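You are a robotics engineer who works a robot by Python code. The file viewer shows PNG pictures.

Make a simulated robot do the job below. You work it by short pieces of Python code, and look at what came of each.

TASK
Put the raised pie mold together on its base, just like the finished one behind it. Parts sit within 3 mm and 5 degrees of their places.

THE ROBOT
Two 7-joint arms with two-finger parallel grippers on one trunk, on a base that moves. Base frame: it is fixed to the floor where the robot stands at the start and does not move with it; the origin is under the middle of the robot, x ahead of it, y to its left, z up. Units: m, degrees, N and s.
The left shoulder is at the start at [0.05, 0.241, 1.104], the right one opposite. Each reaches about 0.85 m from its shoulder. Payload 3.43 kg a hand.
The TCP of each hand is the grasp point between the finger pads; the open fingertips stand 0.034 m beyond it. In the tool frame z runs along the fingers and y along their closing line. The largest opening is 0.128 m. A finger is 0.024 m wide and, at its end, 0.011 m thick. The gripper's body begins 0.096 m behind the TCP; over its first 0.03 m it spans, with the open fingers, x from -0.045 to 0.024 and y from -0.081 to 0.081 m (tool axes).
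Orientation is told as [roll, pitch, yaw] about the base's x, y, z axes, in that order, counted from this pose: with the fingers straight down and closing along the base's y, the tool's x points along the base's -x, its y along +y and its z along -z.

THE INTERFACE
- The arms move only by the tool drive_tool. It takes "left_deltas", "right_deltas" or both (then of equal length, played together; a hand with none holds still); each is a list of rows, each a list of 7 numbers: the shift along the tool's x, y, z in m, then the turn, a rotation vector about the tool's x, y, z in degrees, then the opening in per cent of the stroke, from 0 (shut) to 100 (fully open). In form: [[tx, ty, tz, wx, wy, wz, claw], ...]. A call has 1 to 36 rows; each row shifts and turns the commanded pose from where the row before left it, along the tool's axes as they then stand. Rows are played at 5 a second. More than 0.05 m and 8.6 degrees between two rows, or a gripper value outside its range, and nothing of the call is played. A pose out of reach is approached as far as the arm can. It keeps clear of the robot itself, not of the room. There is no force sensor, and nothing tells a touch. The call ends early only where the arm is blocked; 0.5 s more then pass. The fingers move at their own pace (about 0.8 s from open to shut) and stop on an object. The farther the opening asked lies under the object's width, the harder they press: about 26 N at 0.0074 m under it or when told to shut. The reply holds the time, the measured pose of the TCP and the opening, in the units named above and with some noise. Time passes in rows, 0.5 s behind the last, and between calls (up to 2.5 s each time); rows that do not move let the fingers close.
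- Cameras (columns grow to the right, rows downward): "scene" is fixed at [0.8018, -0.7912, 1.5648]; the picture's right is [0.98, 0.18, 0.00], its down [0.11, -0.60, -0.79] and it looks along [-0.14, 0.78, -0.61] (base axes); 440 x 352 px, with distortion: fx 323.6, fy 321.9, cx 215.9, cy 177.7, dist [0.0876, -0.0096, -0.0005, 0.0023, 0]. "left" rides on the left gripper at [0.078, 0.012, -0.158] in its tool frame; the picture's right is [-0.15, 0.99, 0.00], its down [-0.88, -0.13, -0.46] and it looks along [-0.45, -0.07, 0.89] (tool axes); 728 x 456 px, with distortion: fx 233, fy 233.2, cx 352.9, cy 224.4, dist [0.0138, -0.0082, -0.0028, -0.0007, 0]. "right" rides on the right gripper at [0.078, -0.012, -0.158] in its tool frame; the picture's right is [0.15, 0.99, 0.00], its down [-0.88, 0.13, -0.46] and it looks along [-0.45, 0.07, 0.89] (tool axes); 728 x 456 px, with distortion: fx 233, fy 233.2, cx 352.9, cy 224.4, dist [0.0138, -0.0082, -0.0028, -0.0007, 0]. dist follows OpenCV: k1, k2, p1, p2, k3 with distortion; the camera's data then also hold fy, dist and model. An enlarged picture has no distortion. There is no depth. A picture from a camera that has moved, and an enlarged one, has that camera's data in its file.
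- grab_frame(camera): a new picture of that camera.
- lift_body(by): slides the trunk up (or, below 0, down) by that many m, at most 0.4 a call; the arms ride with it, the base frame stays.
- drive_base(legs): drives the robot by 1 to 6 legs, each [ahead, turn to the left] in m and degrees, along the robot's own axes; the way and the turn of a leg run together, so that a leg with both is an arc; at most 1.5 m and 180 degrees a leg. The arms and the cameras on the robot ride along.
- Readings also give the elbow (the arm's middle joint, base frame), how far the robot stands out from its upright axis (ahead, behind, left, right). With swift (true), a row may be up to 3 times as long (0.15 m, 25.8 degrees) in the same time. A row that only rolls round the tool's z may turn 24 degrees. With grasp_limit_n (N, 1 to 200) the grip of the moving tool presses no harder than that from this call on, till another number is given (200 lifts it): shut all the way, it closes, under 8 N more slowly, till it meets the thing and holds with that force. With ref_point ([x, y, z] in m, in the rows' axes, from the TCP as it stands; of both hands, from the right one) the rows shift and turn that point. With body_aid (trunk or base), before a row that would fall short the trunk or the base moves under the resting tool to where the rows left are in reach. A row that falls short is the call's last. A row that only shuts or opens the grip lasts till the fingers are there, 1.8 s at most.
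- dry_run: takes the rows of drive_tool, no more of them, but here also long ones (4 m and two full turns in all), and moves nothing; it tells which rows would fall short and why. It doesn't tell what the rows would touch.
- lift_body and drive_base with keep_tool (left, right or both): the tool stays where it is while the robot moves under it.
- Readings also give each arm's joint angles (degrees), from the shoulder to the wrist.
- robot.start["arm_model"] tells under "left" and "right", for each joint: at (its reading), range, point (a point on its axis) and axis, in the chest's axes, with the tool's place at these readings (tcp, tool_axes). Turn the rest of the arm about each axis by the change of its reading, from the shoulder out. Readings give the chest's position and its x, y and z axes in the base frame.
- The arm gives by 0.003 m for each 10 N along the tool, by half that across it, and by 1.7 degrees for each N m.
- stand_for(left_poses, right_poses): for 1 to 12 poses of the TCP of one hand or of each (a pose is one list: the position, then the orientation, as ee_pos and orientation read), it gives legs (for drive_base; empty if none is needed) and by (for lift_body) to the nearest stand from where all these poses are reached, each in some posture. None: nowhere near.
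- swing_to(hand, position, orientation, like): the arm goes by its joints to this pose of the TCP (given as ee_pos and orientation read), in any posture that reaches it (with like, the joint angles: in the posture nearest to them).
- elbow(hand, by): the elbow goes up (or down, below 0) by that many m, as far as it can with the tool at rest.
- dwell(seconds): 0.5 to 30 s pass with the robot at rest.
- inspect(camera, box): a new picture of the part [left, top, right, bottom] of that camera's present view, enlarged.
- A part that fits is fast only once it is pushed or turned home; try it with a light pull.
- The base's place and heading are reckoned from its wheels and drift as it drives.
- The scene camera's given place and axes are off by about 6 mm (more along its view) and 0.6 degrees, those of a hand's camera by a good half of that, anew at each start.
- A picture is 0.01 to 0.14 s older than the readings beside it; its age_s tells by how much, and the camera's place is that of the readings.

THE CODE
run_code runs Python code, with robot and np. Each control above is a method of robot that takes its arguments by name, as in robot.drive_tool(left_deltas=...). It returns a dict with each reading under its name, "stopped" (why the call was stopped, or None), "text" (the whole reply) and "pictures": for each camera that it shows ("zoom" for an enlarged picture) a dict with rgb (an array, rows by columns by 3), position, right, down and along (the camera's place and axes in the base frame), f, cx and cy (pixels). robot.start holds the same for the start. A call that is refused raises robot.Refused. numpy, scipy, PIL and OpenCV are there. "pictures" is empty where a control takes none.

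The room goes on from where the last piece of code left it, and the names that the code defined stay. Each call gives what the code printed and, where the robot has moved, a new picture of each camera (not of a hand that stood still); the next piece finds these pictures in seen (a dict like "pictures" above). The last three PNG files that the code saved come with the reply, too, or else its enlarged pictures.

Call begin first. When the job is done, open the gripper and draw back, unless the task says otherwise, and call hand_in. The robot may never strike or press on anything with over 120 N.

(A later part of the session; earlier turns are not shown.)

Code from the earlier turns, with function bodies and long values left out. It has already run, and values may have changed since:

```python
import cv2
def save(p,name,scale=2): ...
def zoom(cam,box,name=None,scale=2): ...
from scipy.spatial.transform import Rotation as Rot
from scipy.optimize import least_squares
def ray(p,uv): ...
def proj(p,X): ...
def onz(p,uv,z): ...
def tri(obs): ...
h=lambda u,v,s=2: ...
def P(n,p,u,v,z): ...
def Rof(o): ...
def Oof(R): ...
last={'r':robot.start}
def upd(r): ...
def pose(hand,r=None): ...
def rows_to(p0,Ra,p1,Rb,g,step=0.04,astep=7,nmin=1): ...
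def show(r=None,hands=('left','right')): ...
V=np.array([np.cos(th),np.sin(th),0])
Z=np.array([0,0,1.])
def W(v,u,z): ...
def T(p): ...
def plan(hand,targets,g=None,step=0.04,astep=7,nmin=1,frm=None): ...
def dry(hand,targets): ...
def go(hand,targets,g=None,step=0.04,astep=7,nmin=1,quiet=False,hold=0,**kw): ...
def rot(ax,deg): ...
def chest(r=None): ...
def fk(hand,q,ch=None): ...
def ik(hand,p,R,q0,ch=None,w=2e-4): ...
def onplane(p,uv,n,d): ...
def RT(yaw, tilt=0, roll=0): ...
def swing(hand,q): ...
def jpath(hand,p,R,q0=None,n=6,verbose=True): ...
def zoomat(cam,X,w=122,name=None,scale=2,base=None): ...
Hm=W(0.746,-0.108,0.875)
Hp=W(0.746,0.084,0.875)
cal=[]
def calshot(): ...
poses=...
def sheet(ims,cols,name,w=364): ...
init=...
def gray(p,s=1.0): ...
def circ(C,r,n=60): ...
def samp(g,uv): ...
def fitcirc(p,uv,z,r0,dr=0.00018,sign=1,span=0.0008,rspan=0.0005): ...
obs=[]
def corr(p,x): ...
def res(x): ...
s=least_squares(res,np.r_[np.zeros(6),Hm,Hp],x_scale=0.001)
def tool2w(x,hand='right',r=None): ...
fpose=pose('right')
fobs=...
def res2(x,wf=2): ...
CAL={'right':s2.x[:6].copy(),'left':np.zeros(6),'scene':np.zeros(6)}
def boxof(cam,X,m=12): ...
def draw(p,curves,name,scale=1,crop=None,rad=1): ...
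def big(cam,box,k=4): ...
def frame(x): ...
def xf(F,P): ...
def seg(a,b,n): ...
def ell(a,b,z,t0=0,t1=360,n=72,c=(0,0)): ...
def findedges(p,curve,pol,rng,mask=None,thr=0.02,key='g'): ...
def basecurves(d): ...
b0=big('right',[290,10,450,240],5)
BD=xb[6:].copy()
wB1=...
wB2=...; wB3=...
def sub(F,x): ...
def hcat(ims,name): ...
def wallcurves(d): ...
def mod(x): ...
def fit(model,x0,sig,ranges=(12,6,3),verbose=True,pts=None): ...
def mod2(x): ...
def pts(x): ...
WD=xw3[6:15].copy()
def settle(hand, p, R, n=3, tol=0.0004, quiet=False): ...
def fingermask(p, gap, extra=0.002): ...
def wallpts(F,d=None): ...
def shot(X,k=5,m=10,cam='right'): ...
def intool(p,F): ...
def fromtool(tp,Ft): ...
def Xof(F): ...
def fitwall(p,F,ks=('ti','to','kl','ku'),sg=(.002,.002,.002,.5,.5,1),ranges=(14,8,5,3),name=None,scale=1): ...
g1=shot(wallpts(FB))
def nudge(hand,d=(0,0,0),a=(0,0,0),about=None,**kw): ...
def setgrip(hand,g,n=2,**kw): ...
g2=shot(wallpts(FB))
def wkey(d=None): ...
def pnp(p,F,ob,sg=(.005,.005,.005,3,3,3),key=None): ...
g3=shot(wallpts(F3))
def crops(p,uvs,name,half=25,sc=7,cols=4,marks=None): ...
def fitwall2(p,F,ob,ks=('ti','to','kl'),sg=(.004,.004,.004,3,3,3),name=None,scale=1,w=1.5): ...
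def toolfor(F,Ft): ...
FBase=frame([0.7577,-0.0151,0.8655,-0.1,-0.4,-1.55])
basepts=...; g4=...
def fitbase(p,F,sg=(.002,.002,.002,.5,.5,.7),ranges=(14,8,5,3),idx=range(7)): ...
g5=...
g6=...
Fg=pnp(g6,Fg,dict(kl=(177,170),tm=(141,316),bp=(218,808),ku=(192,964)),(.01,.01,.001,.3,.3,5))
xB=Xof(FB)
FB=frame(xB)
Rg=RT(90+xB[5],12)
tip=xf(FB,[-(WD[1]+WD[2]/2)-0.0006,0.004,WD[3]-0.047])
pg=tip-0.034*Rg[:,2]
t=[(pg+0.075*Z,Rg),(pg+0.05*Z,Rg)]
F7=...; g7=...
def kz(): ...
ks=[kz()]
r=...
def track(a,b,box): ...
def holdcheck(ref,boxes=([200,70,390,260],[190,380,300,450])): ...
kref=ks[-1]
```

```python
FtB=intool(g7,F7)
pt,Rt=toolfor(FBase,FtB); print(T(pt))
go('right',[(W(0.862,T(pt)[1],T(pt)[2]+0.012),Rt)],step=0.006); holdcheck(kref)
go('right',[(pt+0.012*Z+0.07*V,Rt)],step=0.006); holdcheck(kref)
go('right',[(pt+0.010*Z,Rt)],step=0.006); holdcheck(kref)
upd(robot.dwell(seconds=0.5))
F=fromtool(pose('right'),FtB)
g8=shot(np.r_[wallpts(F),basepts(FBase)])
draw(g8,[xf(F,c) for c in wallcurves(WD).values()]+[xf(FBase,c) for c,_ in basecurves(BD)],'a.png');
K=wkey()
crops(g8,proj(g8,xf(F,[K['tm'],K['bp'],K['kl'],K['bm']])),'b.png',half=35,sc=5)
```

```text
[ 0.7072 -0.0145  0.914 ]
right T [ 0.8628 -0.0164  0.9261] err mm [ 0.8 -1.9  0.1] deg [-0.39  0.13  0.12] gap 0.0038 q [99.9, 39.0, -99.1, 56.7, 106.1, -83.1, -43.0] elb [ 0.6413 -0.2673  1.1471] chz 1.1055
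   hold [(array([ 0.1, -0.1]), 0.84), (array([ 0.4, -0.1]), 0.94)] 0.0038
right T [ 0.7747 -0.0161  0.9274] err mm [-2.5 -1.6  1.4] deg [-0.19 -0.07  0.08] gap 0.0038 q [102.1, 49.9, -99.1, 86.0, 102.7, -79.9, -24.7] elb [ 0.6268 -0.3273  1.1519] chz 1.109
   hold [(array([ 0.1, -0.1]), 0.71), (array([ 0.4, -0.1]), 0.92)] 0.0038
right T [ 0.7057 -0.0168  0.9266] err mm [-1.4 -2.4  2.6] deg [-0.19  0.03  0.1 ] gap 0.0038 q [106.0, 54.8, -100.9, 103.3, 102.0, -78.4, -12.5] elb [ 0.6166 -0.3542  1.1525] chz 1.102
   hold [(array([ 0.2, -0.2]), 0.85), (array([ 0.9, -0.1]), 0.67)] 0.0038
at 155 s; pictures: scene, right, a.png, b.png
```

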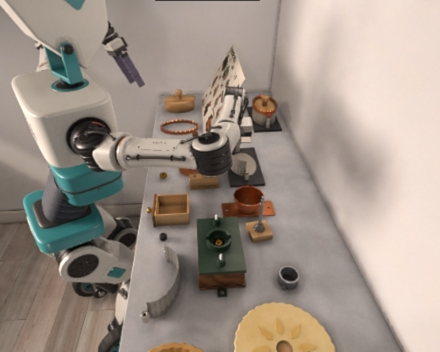

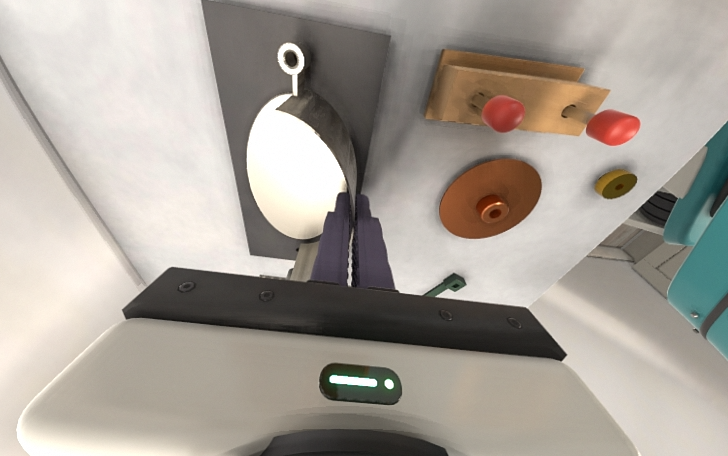

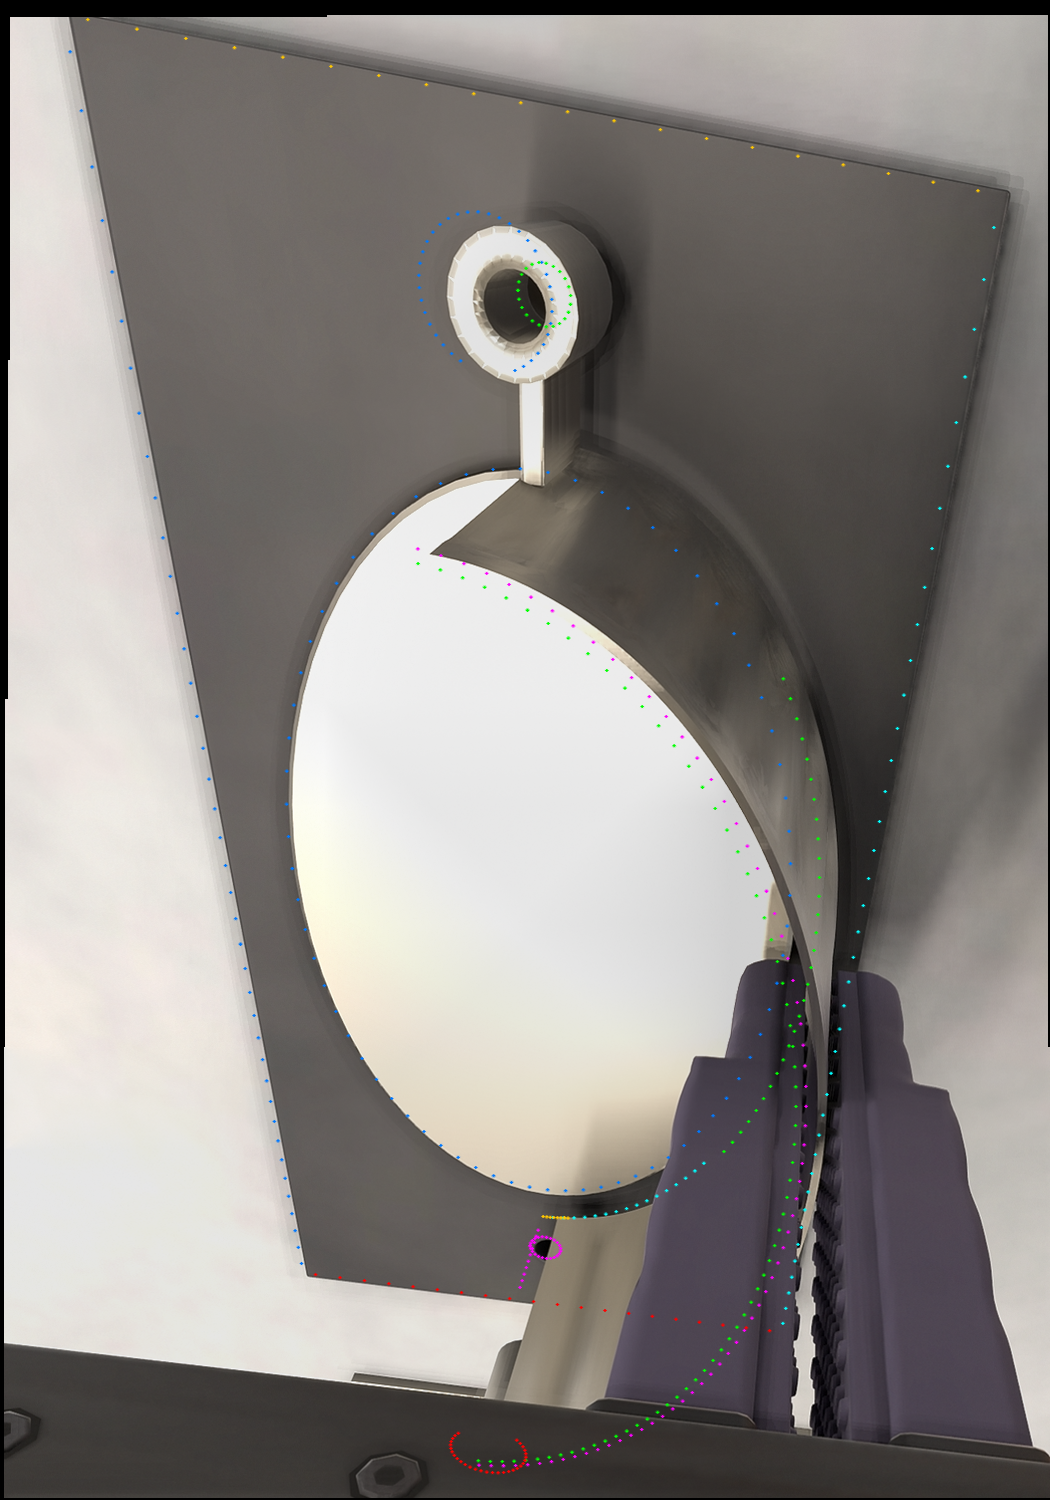

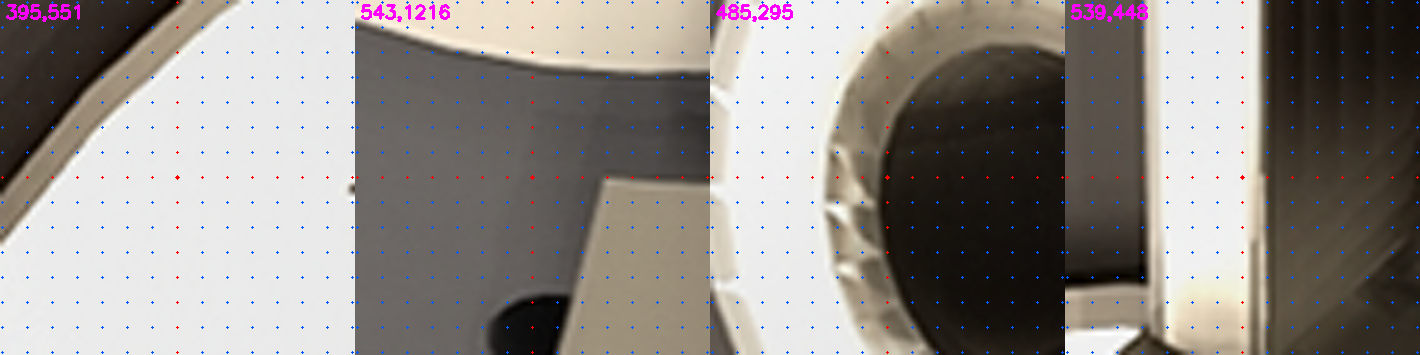

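```python
_wk=wkey
def wkey(d=None):
    K=_wk(d); a,b,t,H,hd,ro,z1,z2,fl=WD if d is None else d
    K['tmo']=[-0.0005,-a-t,H]; K['tpo']=[-0.0005,a+t,H]; return K
def maskwall(p,F,m=0.004):
    mk=p['mask'].copy() if 'mask' in p else np.ones(p['rgb'].shape[:2],np.uint8)
    a,b,t,H,hd=WD[:5]
    def hull(P_): cv2.fillConvexPoly(mk,cv2.convexHull(proj(p,xf(F,P_)).astype(np.float32)).astype(np.int32),0)
    for t0 in range(85,275,10):
        hull(np.concatenate([ell(a+o,b+o,z,t0,t0+10,2) for o in (-m,m+t) for z in (-0.001,H+0.001)]))
    for sg,z0,z1 in ((-1,0,0.026),(1,0.023,0.05)):
        hull(np.concatenate([ell(0.0095,0.0095,z,n=12,c=(0,sg*hd)) for z in (z0,z1)]))
        hull([[x,sg*y,z] for x in (-0.003,0.003) for y in (a,hd) for z in (z0,z1)])
    return mk
def rel(Fa,Fb,name='rel'):
    # pose of a in b
    p=Fb[1].T@(Fa[0]-Fb[0]); e=Rot.from_matrix(Fb[1].T@Fa[1]).as_euler('xyz',degrees=True)
    ends=[Fb[1].T@(xf(Fa,[0,s_*WD[4],0])-Fb[0]) for s_ in (-1,1)]
    ends=[(e_-[0,np.sign(e_[1])*WD[4],0])*1000 for e_ in ends]
    print(name,(p*1000).round(2),e.round(2),'knuckle offsets',ends[0].round(2),ends[1].round(2)); return p,e
F8=fitwall2(g8,F,dict(tmo=(429.5,553.2),bp=(557.2,1216.2),kl=(513,304.5)),ks=('to','kl','bi0'),sg=(.004,.004,.003,1,1.5,2))
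FtB=intool(g8,F8); print('wall mid in tool',xf(FtB,wkey()['mid']),FtB[1])
q=dict(g8); q['mask']=maskwall(g8,F8)
Fb8=fitbase(q,FBase)
rel(F8,Fb8)
draw(g8,[xf(F8,c) for c in wallcurves(WD).values()]+[xf(Fb8,c) for c,_ in basecurves(BD)],'a.png');
```

```text
pnp [ 0.7531 -0.0171  0.8765 -0.4878 -0.3764 -1.4784] [-0.  0. -0.  0.  0. -0.]
med abs px [(24, 0.31), (36, 1.07), (6, 0.1)]
pts [array([-0.6, -0. ]), array([-0.2, -0.3]), array([-0.2,  1.1])]
wall [ 0.7532 -0.017   0.8762 -0.4395 -0.2926 -1.4813] sd [0.1  0.1  0.19 0.05 0.08 0.05]
wall mid in tool [-0.0042  0.0031 -0.0122] [[ 0.0055 -0.9769 -0.2137]
 [-0.9999 -0.0074  0.0085]
 [-0.0099  0.2137 -0.9769]]
med abs px [(40, 0.04), (8, 3.36), (20, 0.42), (19, 0.12), None, None, (31, 0.63)]
base [ 0.7558 -0.0154  0.8676 -0.0815 -0.4184 -1.5116] sd [0.11 0.04 0.22 0.1  0.33 0.05]
rel [-2.46 -1.68  8.57] [-0.36  0.13  0.03] knuckle offsets [-2.41 -1.68  9.17] [-2.51 -1.68  7.98]
at 155 s; pictures: a.png
```

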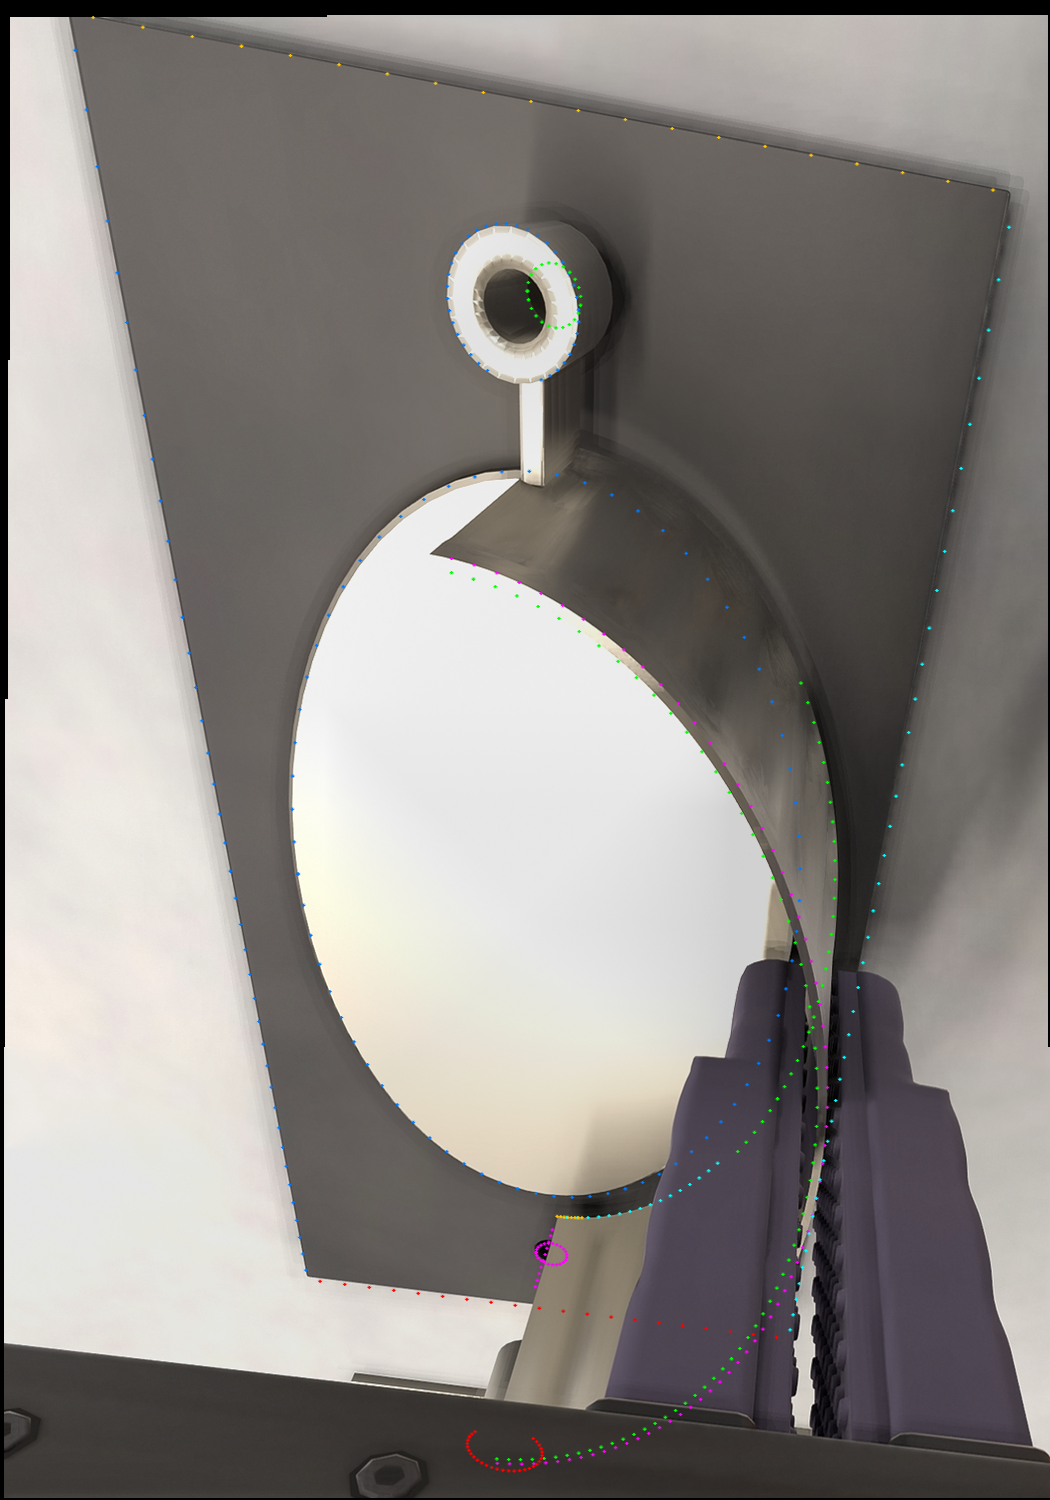

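```python
crops(g8,[(1009,191),(307,1275),(543,1249),(930,600),(71,25),(530,1303),(292,800),(570,1195)],'a.png')
```

```text
at 155 s; pictures: a.png
```

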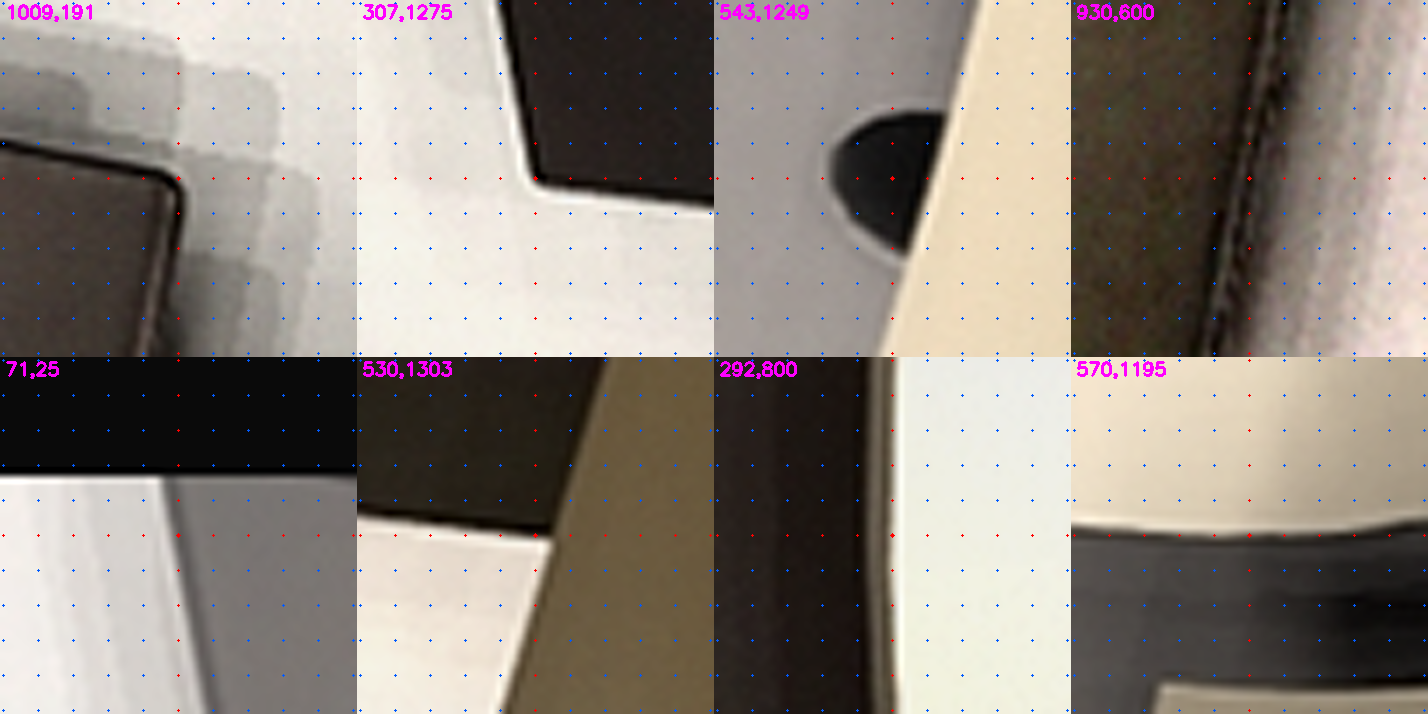

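```python
def bkey():
    Lh,Wh,hd=BD[:3]; return dict(nr=[-Wh,-Lh,0],fr=[Wh,-Lh,0],fl=[Wh,Lh,0],nl=[-Wh,Lh,0],hm=[0,-hd,0],hp=[0,hd,0])
def fitbase(p,F,ob={},sg=(.002,.002,.002,.4,.3,.5),ranges=(12,7,4,3),idx=(0,1,3,4,5,6),w=2):
    bc=basecurves(BD); pol=[-1,-1,-1,-1,0,-1,1]; K=bkey()
    md=lambda x:[(p,xf(sub(F,x),bc[i][0]),pol[i]) for i in idx]
    x,sd=fit(md,np.zeros(6),sg,ranges,pts=(lambda x:[(p,xf(sub(F,x),K[k]),np.array(uv),w) for k,uv in ob.items()]) if ob else None); Fn=sub(F,x)
    print('base',Xof(Fn),'sd',(sd*[1000,1000,1000,1,1,1]).round(2)); return Fn
Fb8=fitbase(q,FBase,dict(nr=(1010.5,190.3),fl=(306.7,1276)))
rel(F8,Fb8)
crops(g8,[(543,1249),(930,600),(292,800),(570,1195)],'a.png',marks=np.concatenate([proj(g8,xf(Fb8,c)) for c,_ in basecurves(BD)]))
```

```text
med abs px [(40, 0.05), (8, 0.21), (19, 0.12), None, None, (31, 1.47)]
pts [array([ 0.1, -0.2]), array([-0.1, -0.1])]
base [ 0.7563 -0.0156  0.8668 -0.0125 -0.303  -1.4805] sd [0.05 0.03 0.21 0.05 0.23 0.02]
rel [-3.   -1.41  9.45] [-0.43  0.01 -0.  ] knuckle offsets [-3.   -1.41 10.16] [-3.   -1.41  8.74]
at 155 s; pictures: a.png
```

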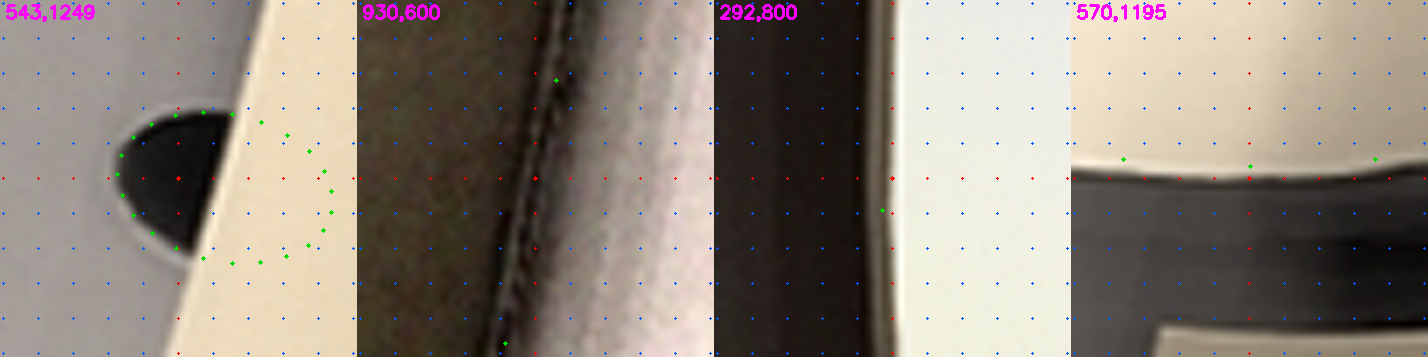

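```python
for p in (b0,wB1,wB2,g1,g2,g3,g6,g7,g8):
    P0,R0_=p['tool']; rw=p['raw']; print((R0_.T@(rw['position']-P0))*1000,R0_.T@rw['along'],R0_.T@rw['right'])
for p in (g3,g8):
    P0,R0_=p['tool']; print(proj(p,P0+np.array([[0.012,0,0.034],[0.012,0,-0.012],[0.012,0,-0.06]])@R0_.T))
crops(g8,[(812,970),(820,1100),(810,1230),(805,1380)],'a.png',half=45,sc=4)
```

```text
[  76.3651  -11.7193 -159.2662] [-0.451   0.0637  0.8903] [0.1462 0.9893 0.0032]
[  77.6654  -11.8166 -158.7038] [-0.4505  0.0662  0.8903] [ 0.1451  0.9894 -0.0002]
[  76.0681  -12.1572 -158.6961] [-0.4529  0.0671  0.889 ] [0.1475 0.9891 0.0005]
[  75.4961  -11.8882 -159.6057] [-0.4499  0.0656  0.8906] [0.1464 0.9892 0.001 ]
[  77.9654   -9.7384 -158.3848] [-0.4515  0.0661  0.8898] [0.1469 0.9892 0.0009]
[  77.2472  -13.0215 -157.5155] [-0.4508  0.0658  0.8902] [0.1459 0.9893 0.0009]
[  76.1569  -12.5378 -157.4379] [-0.4522  0.0695  0.8892] [ 0.1477  0.989  -0.0022]
[  77.1033  -11.865  -159.2913] [-0.4507  0.0634  0.8905] [0.1435 0.9897 0.002 ]
[  77.1187  -10.7988 -157.321 ] [-0.4518  0.0664  0.8896] [0.1488 0.9888 0.0019]
[[ 420.8608  815.4907]
 [ 418.307   928.6243]
 [ 413.7576 1130.1574]]
[[ 813.3016  971.8993]
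 [ 807.208  1084.7843]
 [ 796.3434 1286.0522]]
at 155 s; pictures: a.png
```

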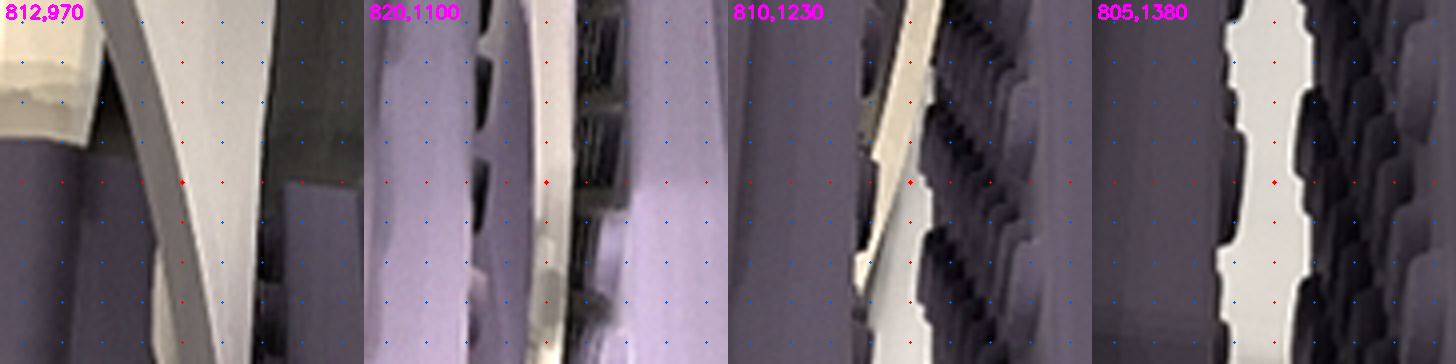

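```python
allp=[(d['full'],d['pose']) for d in cal]+[(p['raw'],p['tool']) for p in (b0,wB1,wB2,wB3,g1,g2,g3,g4,g5,g6,g7,g8)]
mp=np.array([R_.T@(c['position']-P_) for c,(P_,R_) in allp]); mR=Rot.from_matrix([R_.T@np.c_[c['right'],c['down'],c['along']] for c,(P_,R_) in allp])
print(mp.mean(0),mp.std(0),np.degrees((mR*mR.mean().inv()).as_rotvec()).std(0))
MOUNT=(mp.mean(0),mR.mean().as_matrix())
def withtool(p,tp,M=None):
    M=M or MOUNT; q=dict(p); q['position']=tp[0]+tp[1]@M[0]; q['right'],q['down'],q['along']=(tp[1]@M[1]).T; return q
obs0=obs
idxs=[i//2 for i,c in enumerate(init) if c is not None]
def avg(ts): return np.mean([t[0] for t in ts],0),Rot.from_matrix([t[1] for t in ts]).mean().as_matrix()
def camtool(c): 
    R=np.c_[c['right'],c['down'],c['along']]@MOUNT[1].T; return c['position']-R@MOUNT[0],R
for nm,src in [('cmd',lambda i:poses[i]),('read',lambda i:cal[i]['pose']),('cam',lambda i:camtool(cal[i]['full'])),('read+cam',lambda i:avg([cal[i]['pose'],camtool(cal[i]['full'])])),('all',lambda i:avg([poses[i],cal[i]['pose'],camtool(cal[i]['full'])]))]:
    obs=[(withtool(p,src(i)),uv,k) for (p,uv,k),i in zip(obs0,idxs)]
    s_=least_squares(res,np.r_[np.zeros(6),Hm,Hp],x_scale=0.001)
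    print(nm,'rms',s_.fun[:-6].std().round(2),(s_.x[:3]*1000).round(1),np.degrees(s_.x[3:6]).round(2),T(s_.x[6:9]),T(s_.x[9:12]))
obs=obs0
```

```text
[ 0.0769 -0.0114 -0.1582] [0.0008 0.0013 0.001 ] [0.0789 0.069  0.0718]
cmd rms 0.71 [ 3.  -2.1 -4.3] [-0.31 -0.22 -0.09] [ 0.7545 -0.1106  0.8716] [0.7585 0.0775 0.8726]
read rms 0.49 [ 4.   0.4 -2.8] [ 0.19 -0.42 -0.36] [ 0.7548 -0.1101  0.8727] [0.7583 0.0779 0.8728]
cam rms 0.62 [ 2.1 -4.9 -5.6] [-0.35 -0.21 -0.21] [ 0.7558 -0.1127  0.8622] [0.7596 0.0814 0.8642]
read+cam rms 0.3 [ 3.  -2.3 -4.2] [-0.08 -0.31 -0.29] [ 0.7553 -0.1114  0.8675] [0.759  0.0796 0.8685]
all rms 0.38 [ 3.  -2.2 -4.2] [-0.16 -0.28 -0.22] [ 0.755  -0.1111  0.8688] [0.7588 0.0789 0.8699]
at 155 s; pictures: none, as the robot has not moved
```

```python
obs=[(withtool(p,avg([cal[i]['pose'],camtool(cal[i]['full'])])),uv,k) for (p,uv,k),i in zip(obs0,idxs)]
fobs=[(withtool(p,fpose),uv,a) for p,uv,a in fobs]
s2=least_squares(res2,np.r_[s.x,0],x_scale=0.001)
print(s2.x[:3]*1000,np.degrees(s2.x[3:6]),T(s2.x[6:9]),T(s2.x[9:12]),np.linalg.norm(s2.x[6:9]-s2.x[9:12]),s2.x[12]);print(s2.fun.round(2))
CAL['right']=s2.x[:6].copy()
MOUNTS={'right':MOUNT}
def retie(p,cam='right'):
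    M=MOUNTS[cam]; c=p['raw']; R=np.c_[c['right'],c['down'],c['along']]@M[1].T
    p.setdefault('read',p['tool'])
    tp=avg([p['read'],(c['position']-R@M[0],R)])
    q=corr(withtool(p,tp,M),CAL[cam])
    for k in ('position','right','down','along'): p[k]=q[k]
    p['tool']=tp; return p
def shot(X,k=5,m=10,cam='right'):
    b=boxof(cam,X,m)
    if cam!='scene': b[3]=min(b[3],300)
    p=big(cam,b,k)
    if cam in MOUNTS: retie(p,cam)
    if cam!='scene': p['mask']=fingermask(p,last['r'][cam+'_finger_gap'])
    return p
def toolnow(cam='right'):
    M=MOUNTS[cam]; c=robot.grab_frame(camera=cam)['pictures'][cam]; R=np.c_[c['right'],c['down'],c['along']]@M[1].T
    return avg([pose(cam),(c['position']-R@M[0],R)])
for p in (b0,g3,g4,g8): retie(p)
for p in (g3,g8):
    P0,R0_=p['tool']; print(proj(p,P0+np.array([[0.012,0,0.034],[0.012,0,-0.012],[0.012,0,-0.06]])@R0_.T))
F8=fitwall2(g8,F8,dict(tmo=(429.5,553.2),bp=(557.2,1216.2),kl=(513,304.5)),ks=('to','kl','bi0'),sg=(.004,.004,.003,1,1.5,2))
FtB=intool(g8,F8); print('wall mid in tool',xf(FtB,wkey()['mid']),FtB[1])
q=dict(g8); q['mask']=maskwall(g8,F8)
Fb8=fitbase(q,frame([0.7573,-0.016,0.868,0,0,-1.5]),dict(nr=(1010.5,190.3),fl=(306.7,1276)),ranges=(20,12,7,4,3))
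rel(F8,Fb8)
for p in (b0,g4): fitbase(p,Fb8,ranges=(20,12,7,4,3),idx=range(7))
```

```text
[ 2.4519 -1.5581 -1.8787] [ 0.0868 -0.2787 -0.0267] [ 0.7549 -0.1105  0.8686] [0.7592 0.0791 0.8686] 0.18961813080261575 -0.00023552185871924337
[-0.74 -0.37 -0.64 -0.24  0.59 -0.2   0.57  0.13  0.62 -0.39  0.45 -0.24 -0.19  0.46 -0.15  0.26  0.16  0.35  0.32  0.34 -0.01  0.1  -0.28  0.6
 -0.07  0.23 -0.14  0.38 -0.49 -0.09  0.37 -0.42  0.48 -0.47 -0.45 -0.07 -0.28 -0.06  0.25 -0.16 -0.19  0.08 -0.24 -0.02  0.29 -0.3   0.21 -0.16
 -0.3  -0.4  -0.25  0.7  -0.08 -0.35]
[[ 417.0483  806.789 ]
 [ 415.9929  917.7793]
 [ 414.1184 1114.9132]]
[[ 822.0483  966.789 ]
 [ 820.9929 1077.7793]
 [ 819.1184 1274.9132]]
pnp [ 0.7542 -0.0166  0.8773 -0.4928  0.0387 -1.2816] [ 0. -0.  0. -0. -0.  0.]
med abs px [(24, 0.31), (36, 1.07), (6, 0.1)]
pts [array([-0.6, -0. ]), array([-0.2, -0.3]), array([-0.2,  1.1])]
wall [ 0.7543 -0.0164  0.877  -0.4465  0.1266 -1.2886] sd [0.1  0.1  0.19 0.05 0.08 0.05]
wall mid in tool [-0.0049  0.0013 -0.0137] [[ 0.0048 -0.9767 -0.2145]
 [-1.     -0.005   0.0004]
 [-0.0015  0.2145 -0.9767]]
med abs px [(40, 0.06), (8, 0.22), (19, 0.15), None, None, (31, 1.46)]
pts [array([ 0.1, -0.2]), array([-0.1, -0.1])]
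base [ 0.7573 -0.0151  0.8675 -0.0176  0.1188 -1.2889] sd [0.05 0.03 0.21 0.05 0.23 0.02]
rel [-3.   -1.41  9.45] [-0.43  0.01  0.  ] knuckle offsets [-3.   -1.41 10.16] [-3.01 -1.41  8.73]
med abs px [(40, 0.07), (20, 0.03), (40, 0.23), (20, 0.23), (24, 1.49), (24, 0.65), (72, 0.75)]
base [ 0.7572 -0.015   0.8665  0.0535 -0.0806 -1.2742] sd [0.05 0.05 0.17 0.1  0.19 0.03]
med abs px [(40, 0.08), (11, 0.51), (24, 0.83), (20, 0.86), (24, 1.29), (24, 0.55), (61, 0.87)]
base [ 0.7574 -0.0158  0.8683 -0.4133  0.3869 -1.4431] sd [0.07 0.05 0.17 0.08 0.2  0.04]
at 155 s; pictures: none, as the robot has not moved
```

```python
BD*=0.995; WD*=0.995
F8=fitwall2(g8,F8,dict(tmo=(429.5,553.2),bp=(557.2,1216.2),kl=(513,304.5)),ks=('to','kl','bi0'),sg=(.004,.004,.003,1,1.5,2))
FtB=intool(g8,F8)
Fb8=fitbase(q,Fb8,dict(nr=(1010.5,190.3),fl=(306.7,1276))); rel(F8,Fb8)
FBase=frame([0.7573,-0.0152,0.8686,0,0,-1.32])
def matchpt(pa,uva,pb,uvb,half=14,rng=25):
    ga=gray(pa,0.7).astype(np.float32); gb=gray(pb,0.7).astype(np.float32)
    tpl=cv2.getRectSubPix(ga,(2*half+1,2*half+1),tuple(map(float,uva))); n=2*(half+rng)+1
    m=cv2.matchTemplate(cv2.getRectSubPix(gb,(n,n),tuple(map(float,uvb))),tpl,cv2.TM_CCOEFF_NORMED); j,i=np.unravel_index(m[1:-1,1:-1].argmax(),(m.shape[0]-2,m.shape[1]-2)); i+=1;j+=1
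    sb=lambda a_,b_,c_:0.5*(a_-c_)/(a_-2*b_+c_)
    return np.array(uvb)+[i+sb(*m[j,i-1:i+2])-rng,j+sb(*m[j-1:j+2,i])-rng],float(m[j,i])
def measB(name='a.png'):
    upd(robot.dwell(seconds=0.5))
    F=fromtool(toolnow(),FtB)
    g=shot(np.r_[wallpts(F),basepts(FBase)]); F=fromtool(g['tool'],FtB)
    K=bkey(); ob={}
    for k,uv in dict(nr=(1010.5,190.3),fl=(306.7,1276)).items():
        uv2,sc=matchpt(g8,uv,g,proj(g,xf(FBase,K[k]))); 
        if sc>0.85: ob[k]=uv2
        else: print('no match',k,sc)
    q=dict(g); q['mask']=maskwall(g,F)
    Fb=fitbase(q,FBase,ob,ranges=(20,12,7,4,3))
    K=wkey()
    print('hold',[(matchpt(g8,proj(g8,xf(F8,K[k])),g,proj(g,xf(F,K[k])),half=hh,rng=15)[0]-proj(g,xf(F,K[k]))).round(1) for k,hh in (('kl',70),('tmo',14),('bp',12))])
    rel(F,Fb)
    draw(g,[xf(F,c) for c in wallcurves(WD).values()]+[xf(Fb,c) for c,_ in basecurves(BD)],name,0.8)
    return g,F,Fb
nudge('right',(0.001,0.0014,-0.0055),(0.43,0,0),about=F8[0],step=0.002)
g9,F9,Fb9=measB()
```

```text
pnp [ 0.754  -0.0171  0.8782 -0.4912  0.0475 -1.2837] [ 0. -0.  0. -0. -0.  0.]
med abs px [(24, 0.31), (36, 1.07), (6, 0.1)]
pts [array([-0.6, -0. ]), array([-0.2, -0.3]), array([-0.2,  1.1])]
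wall [ 0.7541 -0.017   0.8779 -0.4459  0.1286 -1.2894] sd [0.1  0.1  0.19 0.05 0.08 0.05]
med abs px [(40, 0.05), (8, 0.29), (19, 0.17), None, None, (31, 1.41)]
pts [array([ 0.1, -0.2]), array([-0.1, -0.1])]
base [ 0.7571 -0.0156  0.8686 -0.0136  0.202  -1.2867] sd [0.05 0.03 0.21 0.05 0.23 0.02]
rel [-3.01 -1.41  9.33] [-0.43 -0.07 -0.  ] knuckle offsets [-3.02 -1.4  10.04] [-3.01 -1.41  8.61]
right T [ 0.707  -0.0147  0.9212] err mm [-1.2 -1.3  2.7] deg [-0.01  0.21  0.14] gap 0.0038 q [105.2, 54.9, -100.9, 103.2, 101.6, -77.4, -12.8] elb [ 0.6213 -0.3533  1.1478] chz 1.102
med abs px [(40, 0.04), (8, 0.19), (16, 0.16), None, None, (29, 1.3)]
pts [array([ 0.1, -0.2]), array([-0.2, -0.1])]
base [ 0.7569 -0.0152  0.8686  0.0529  0.0818 -1.2012] sd [0.05 0.03 0.2  0.05 0.23 0.02]
hold [array([-0.1,  0. ]), array([0.1, 0. ]), array([-0.1,  0.5])]
rel [-1.55  0.38  4.38] [ 0.04  0.05 -0.02] knuckle offsets [-1.58  0.38  4.31] [-1.53  0.38  4.44]
at 156 s; pictures: scene, right, a.png
```

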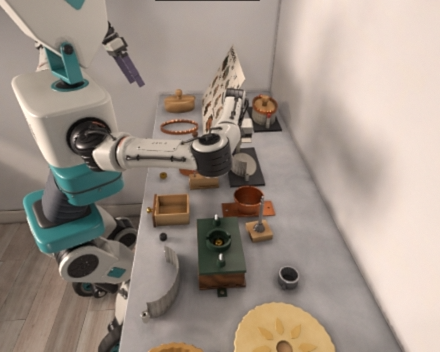

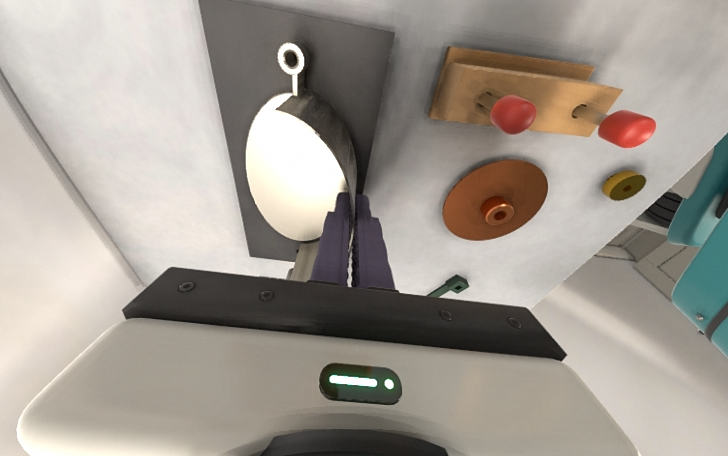

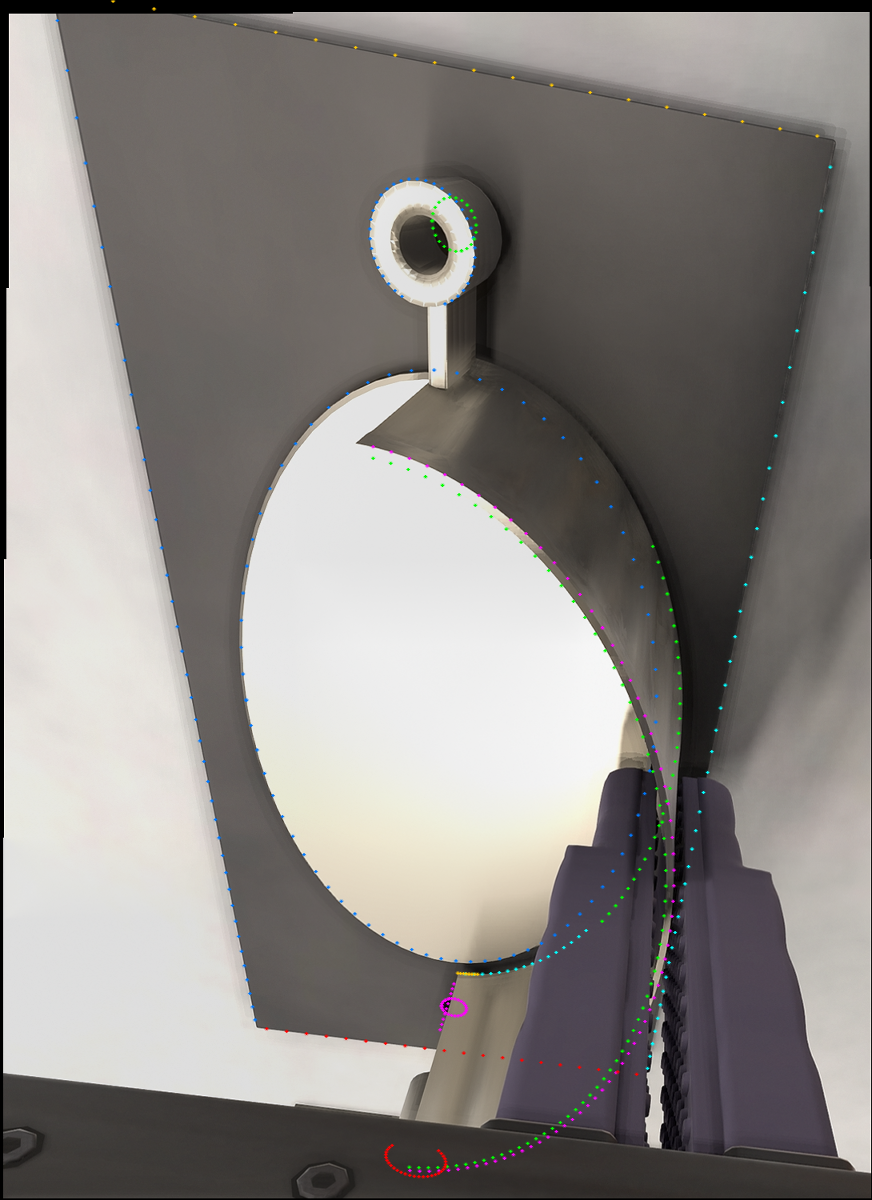

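```python
nudge('right',(0.0,-0.0003,-0.0036),step=0.001)
g9,F9,Fb9=measB()
```

```text
right T [ 0.7076 -0.0131  0.9158] err mm [-0.5  0.6  0.9] deg [-0.32  0.02  0.2 ] gap 0.0038 q [104.7, 54.7, -101.1, 103.2, 101.0, -77.0, -12.7] elb [ 0.6199 -0.3509  1.1461] chz 1.1021
med abs px [(40, 0.05), (8, 0.04), (16, 0.38), None, None, (29, 1.33)]
pts [array([ 0.2, -0.4]), array([-0.2, -0.1])]
base [ 0.7575 -0.0146  0.8679  0.0056  0.0668 -1.2678] sd [0.05 0.03 0.19 0.05 0.22 0.02]
hold [array([-0.1, -0.1]), array([0.1, 0. ]), array([-3.6, 14.5])]
rel [-0.92  0.65  0.03] [-0.2  -0.13 -0.03] knuckle offsets [-0.97  0.65  0.37] [-0.86  0.65 -0.31]
at 158 s; pictures: scene, right, a.png
```

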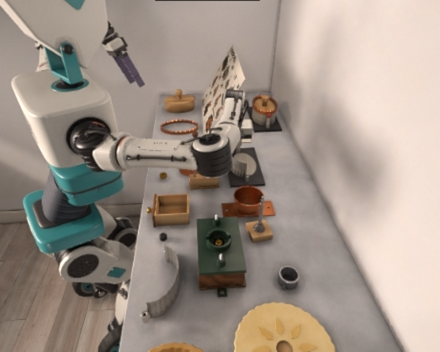

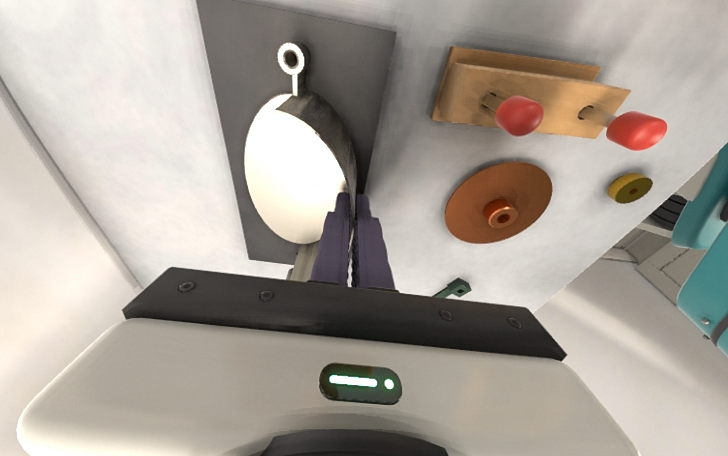

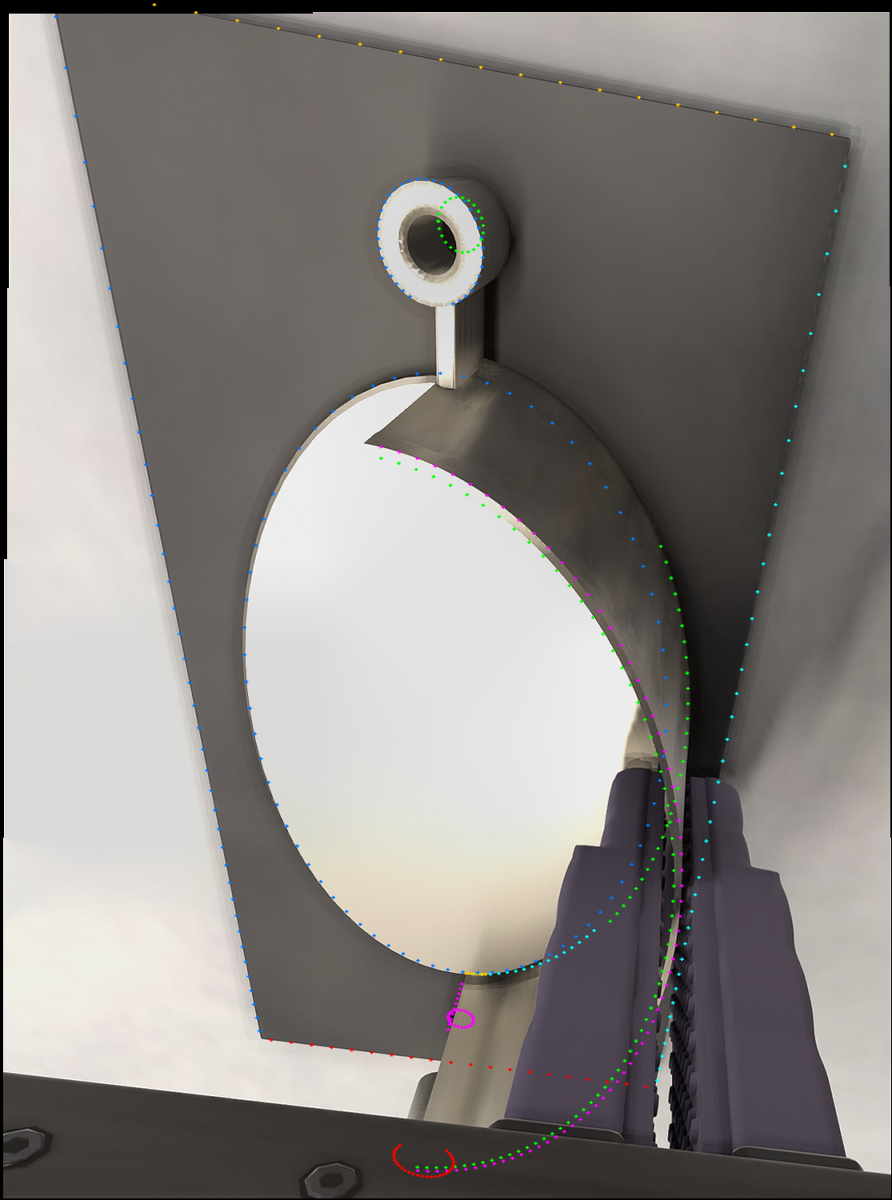

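```python
nudge('right',(0.0007,-0.0006,0.0),step=0.001)
g9,F9,Fb9=measB()
```

```text
right T [ 0.7073 -0.0168  0.9157] err mm [-1.6 -2.5  0.8] deg [-0.42  0.12  0.12] gap 0.0038 q [104.7, 54.9, -101.1, 103.1, 101.1, -77.1, -13.0] elb [ 0.6177 -0.3538  1.147 ] chz 1.102
med abs px [(40, 0.05), (8, 0.16), (17, 0.27), None, None, (28, 1.47)]
pts [array([ 0.1, -0.3]), array([-0.1, -0.2])]
base [ 0.7569 -0.0154  0.8681  0.0665  0.0472 -1.2496] sd [0.05 0.03 0.19 0.05 0.22 0.02]
hold [array([-0.5,  0. ]), array([0. , 0.2]), array([-3.1,  8.9])]
rel [ 0.02 -0.62  0.04] [-0.17 -0.09 -0.05] knuckle offsets [-0.07 -0.62  0.32] [ 0.11 -0.62 -0.24]
at 159 s; pictures: scene, a.png
```

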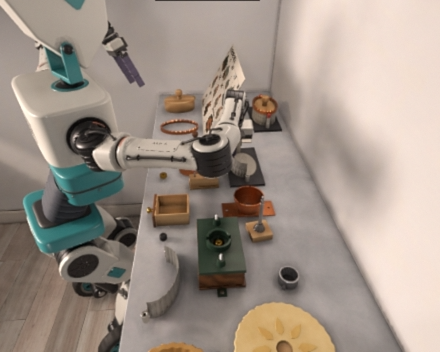

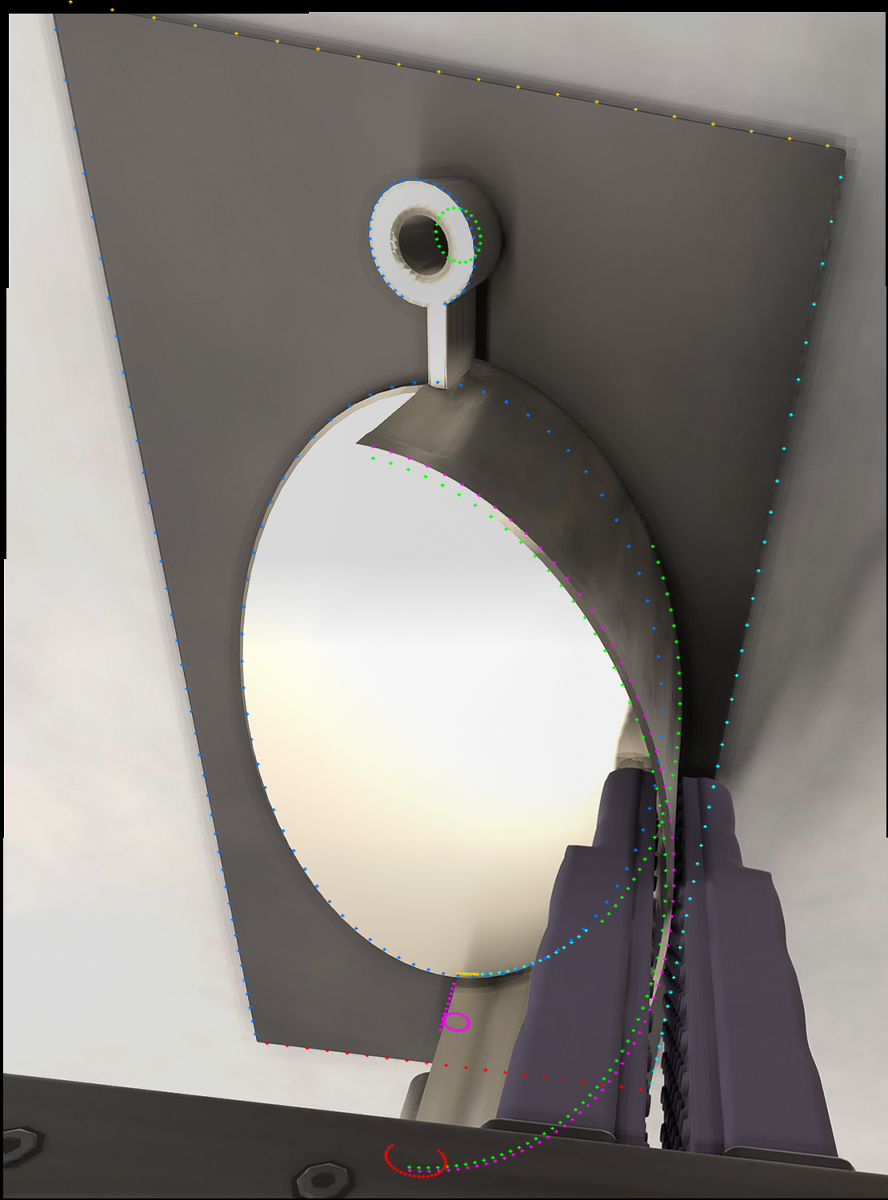

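```python
nudge('right',(0.0,0.0004,0.0),step=0.001)
g9,F9,Fb9=measB()
```

```text
right T [ 0.7073 -0.0167  0.9157] err mm [-1.6 -2.8  0.8] deg [-0.32  0.02  0.1 ] gap 0.0038 q [104.7, 54.9, -101.1, 103.1, 101.1, -77.1, -12.9] elb [ 0.6177 -0.3538  1.147 ] chz 1.102
med abs px [(40, 0.06), (8, 0.16), (17, 0.24), None, None, (28, 1.47)]
pts [array([ 0.1, -0.3]), array([-0.2, -0.2])]
base [ 0.7569 -0.0154  0.8682  0.0709  0.0593 -1.2524] sd [0.05 0.03 0.19 0.05 0.22 0.02]
hold [array([-0.5,  0.2]), array([0. , 0.2]), array([-3.2,  8.8])]
rel [ 0.02 -0.61  0.02] [-0.18 -0.1  -0.05] knuckle offsets [-0.06 -0.61  0.31] [ 0.1  -0.61 -0.27]
at 160 s; pictures: scene, a.png
```

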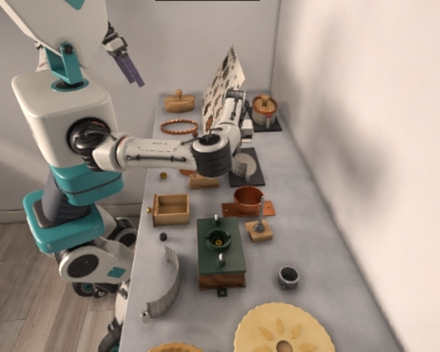

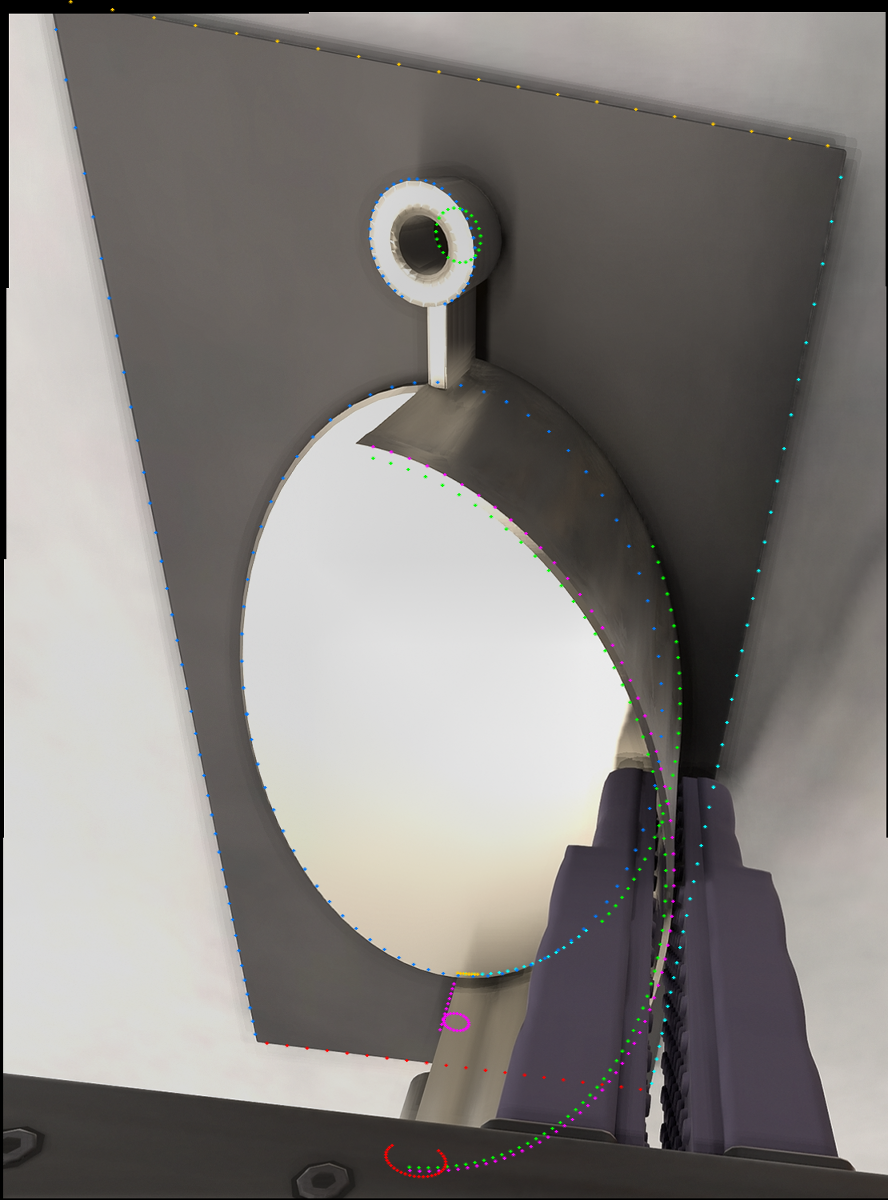

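```python
nudge('right',(0.0,0.0004,0.0),step=0.001)
g9,F9,Fb9=measB(None)
zoom('scene',[212,135,276,190],'a.png');
```

```text
right T [ 0.709  -0.0137  0.9172] err mm [ 0.2 -0.1  2.3] deg [-0.22  0.12  0.02] gap 0.0038 q [104.6, 54.8, -101.0, 102.9, 101.3, -77.1, -13.1] elb [ 0.6177 -0.3538  1.147 ] chz 1.102
med abs px [(40, 0.05), (8, 0.19), (16, 0.28), None, None, (28, 1.45)]
pts [array([ 0.1, -0.3]), array([-0.2, -0.2])]
base [ 0.7573 -0.015   0.8684  0.0325  0.0345 -1.2963] sd [0.05 0.03 0.19 0.05 0.23 0.02]
hold [array([-0.6,  0.1]), array([-0.1,  0.1]), array([-2.8, 12.5])]
rel [0.04 0.56 0.38] [ 0.06  0.03 -0.01] knuckle offsets [0.02 0.56 0.28] [0.06 0.56 0.47]
at 161 s; pictures: scene, a.png
```

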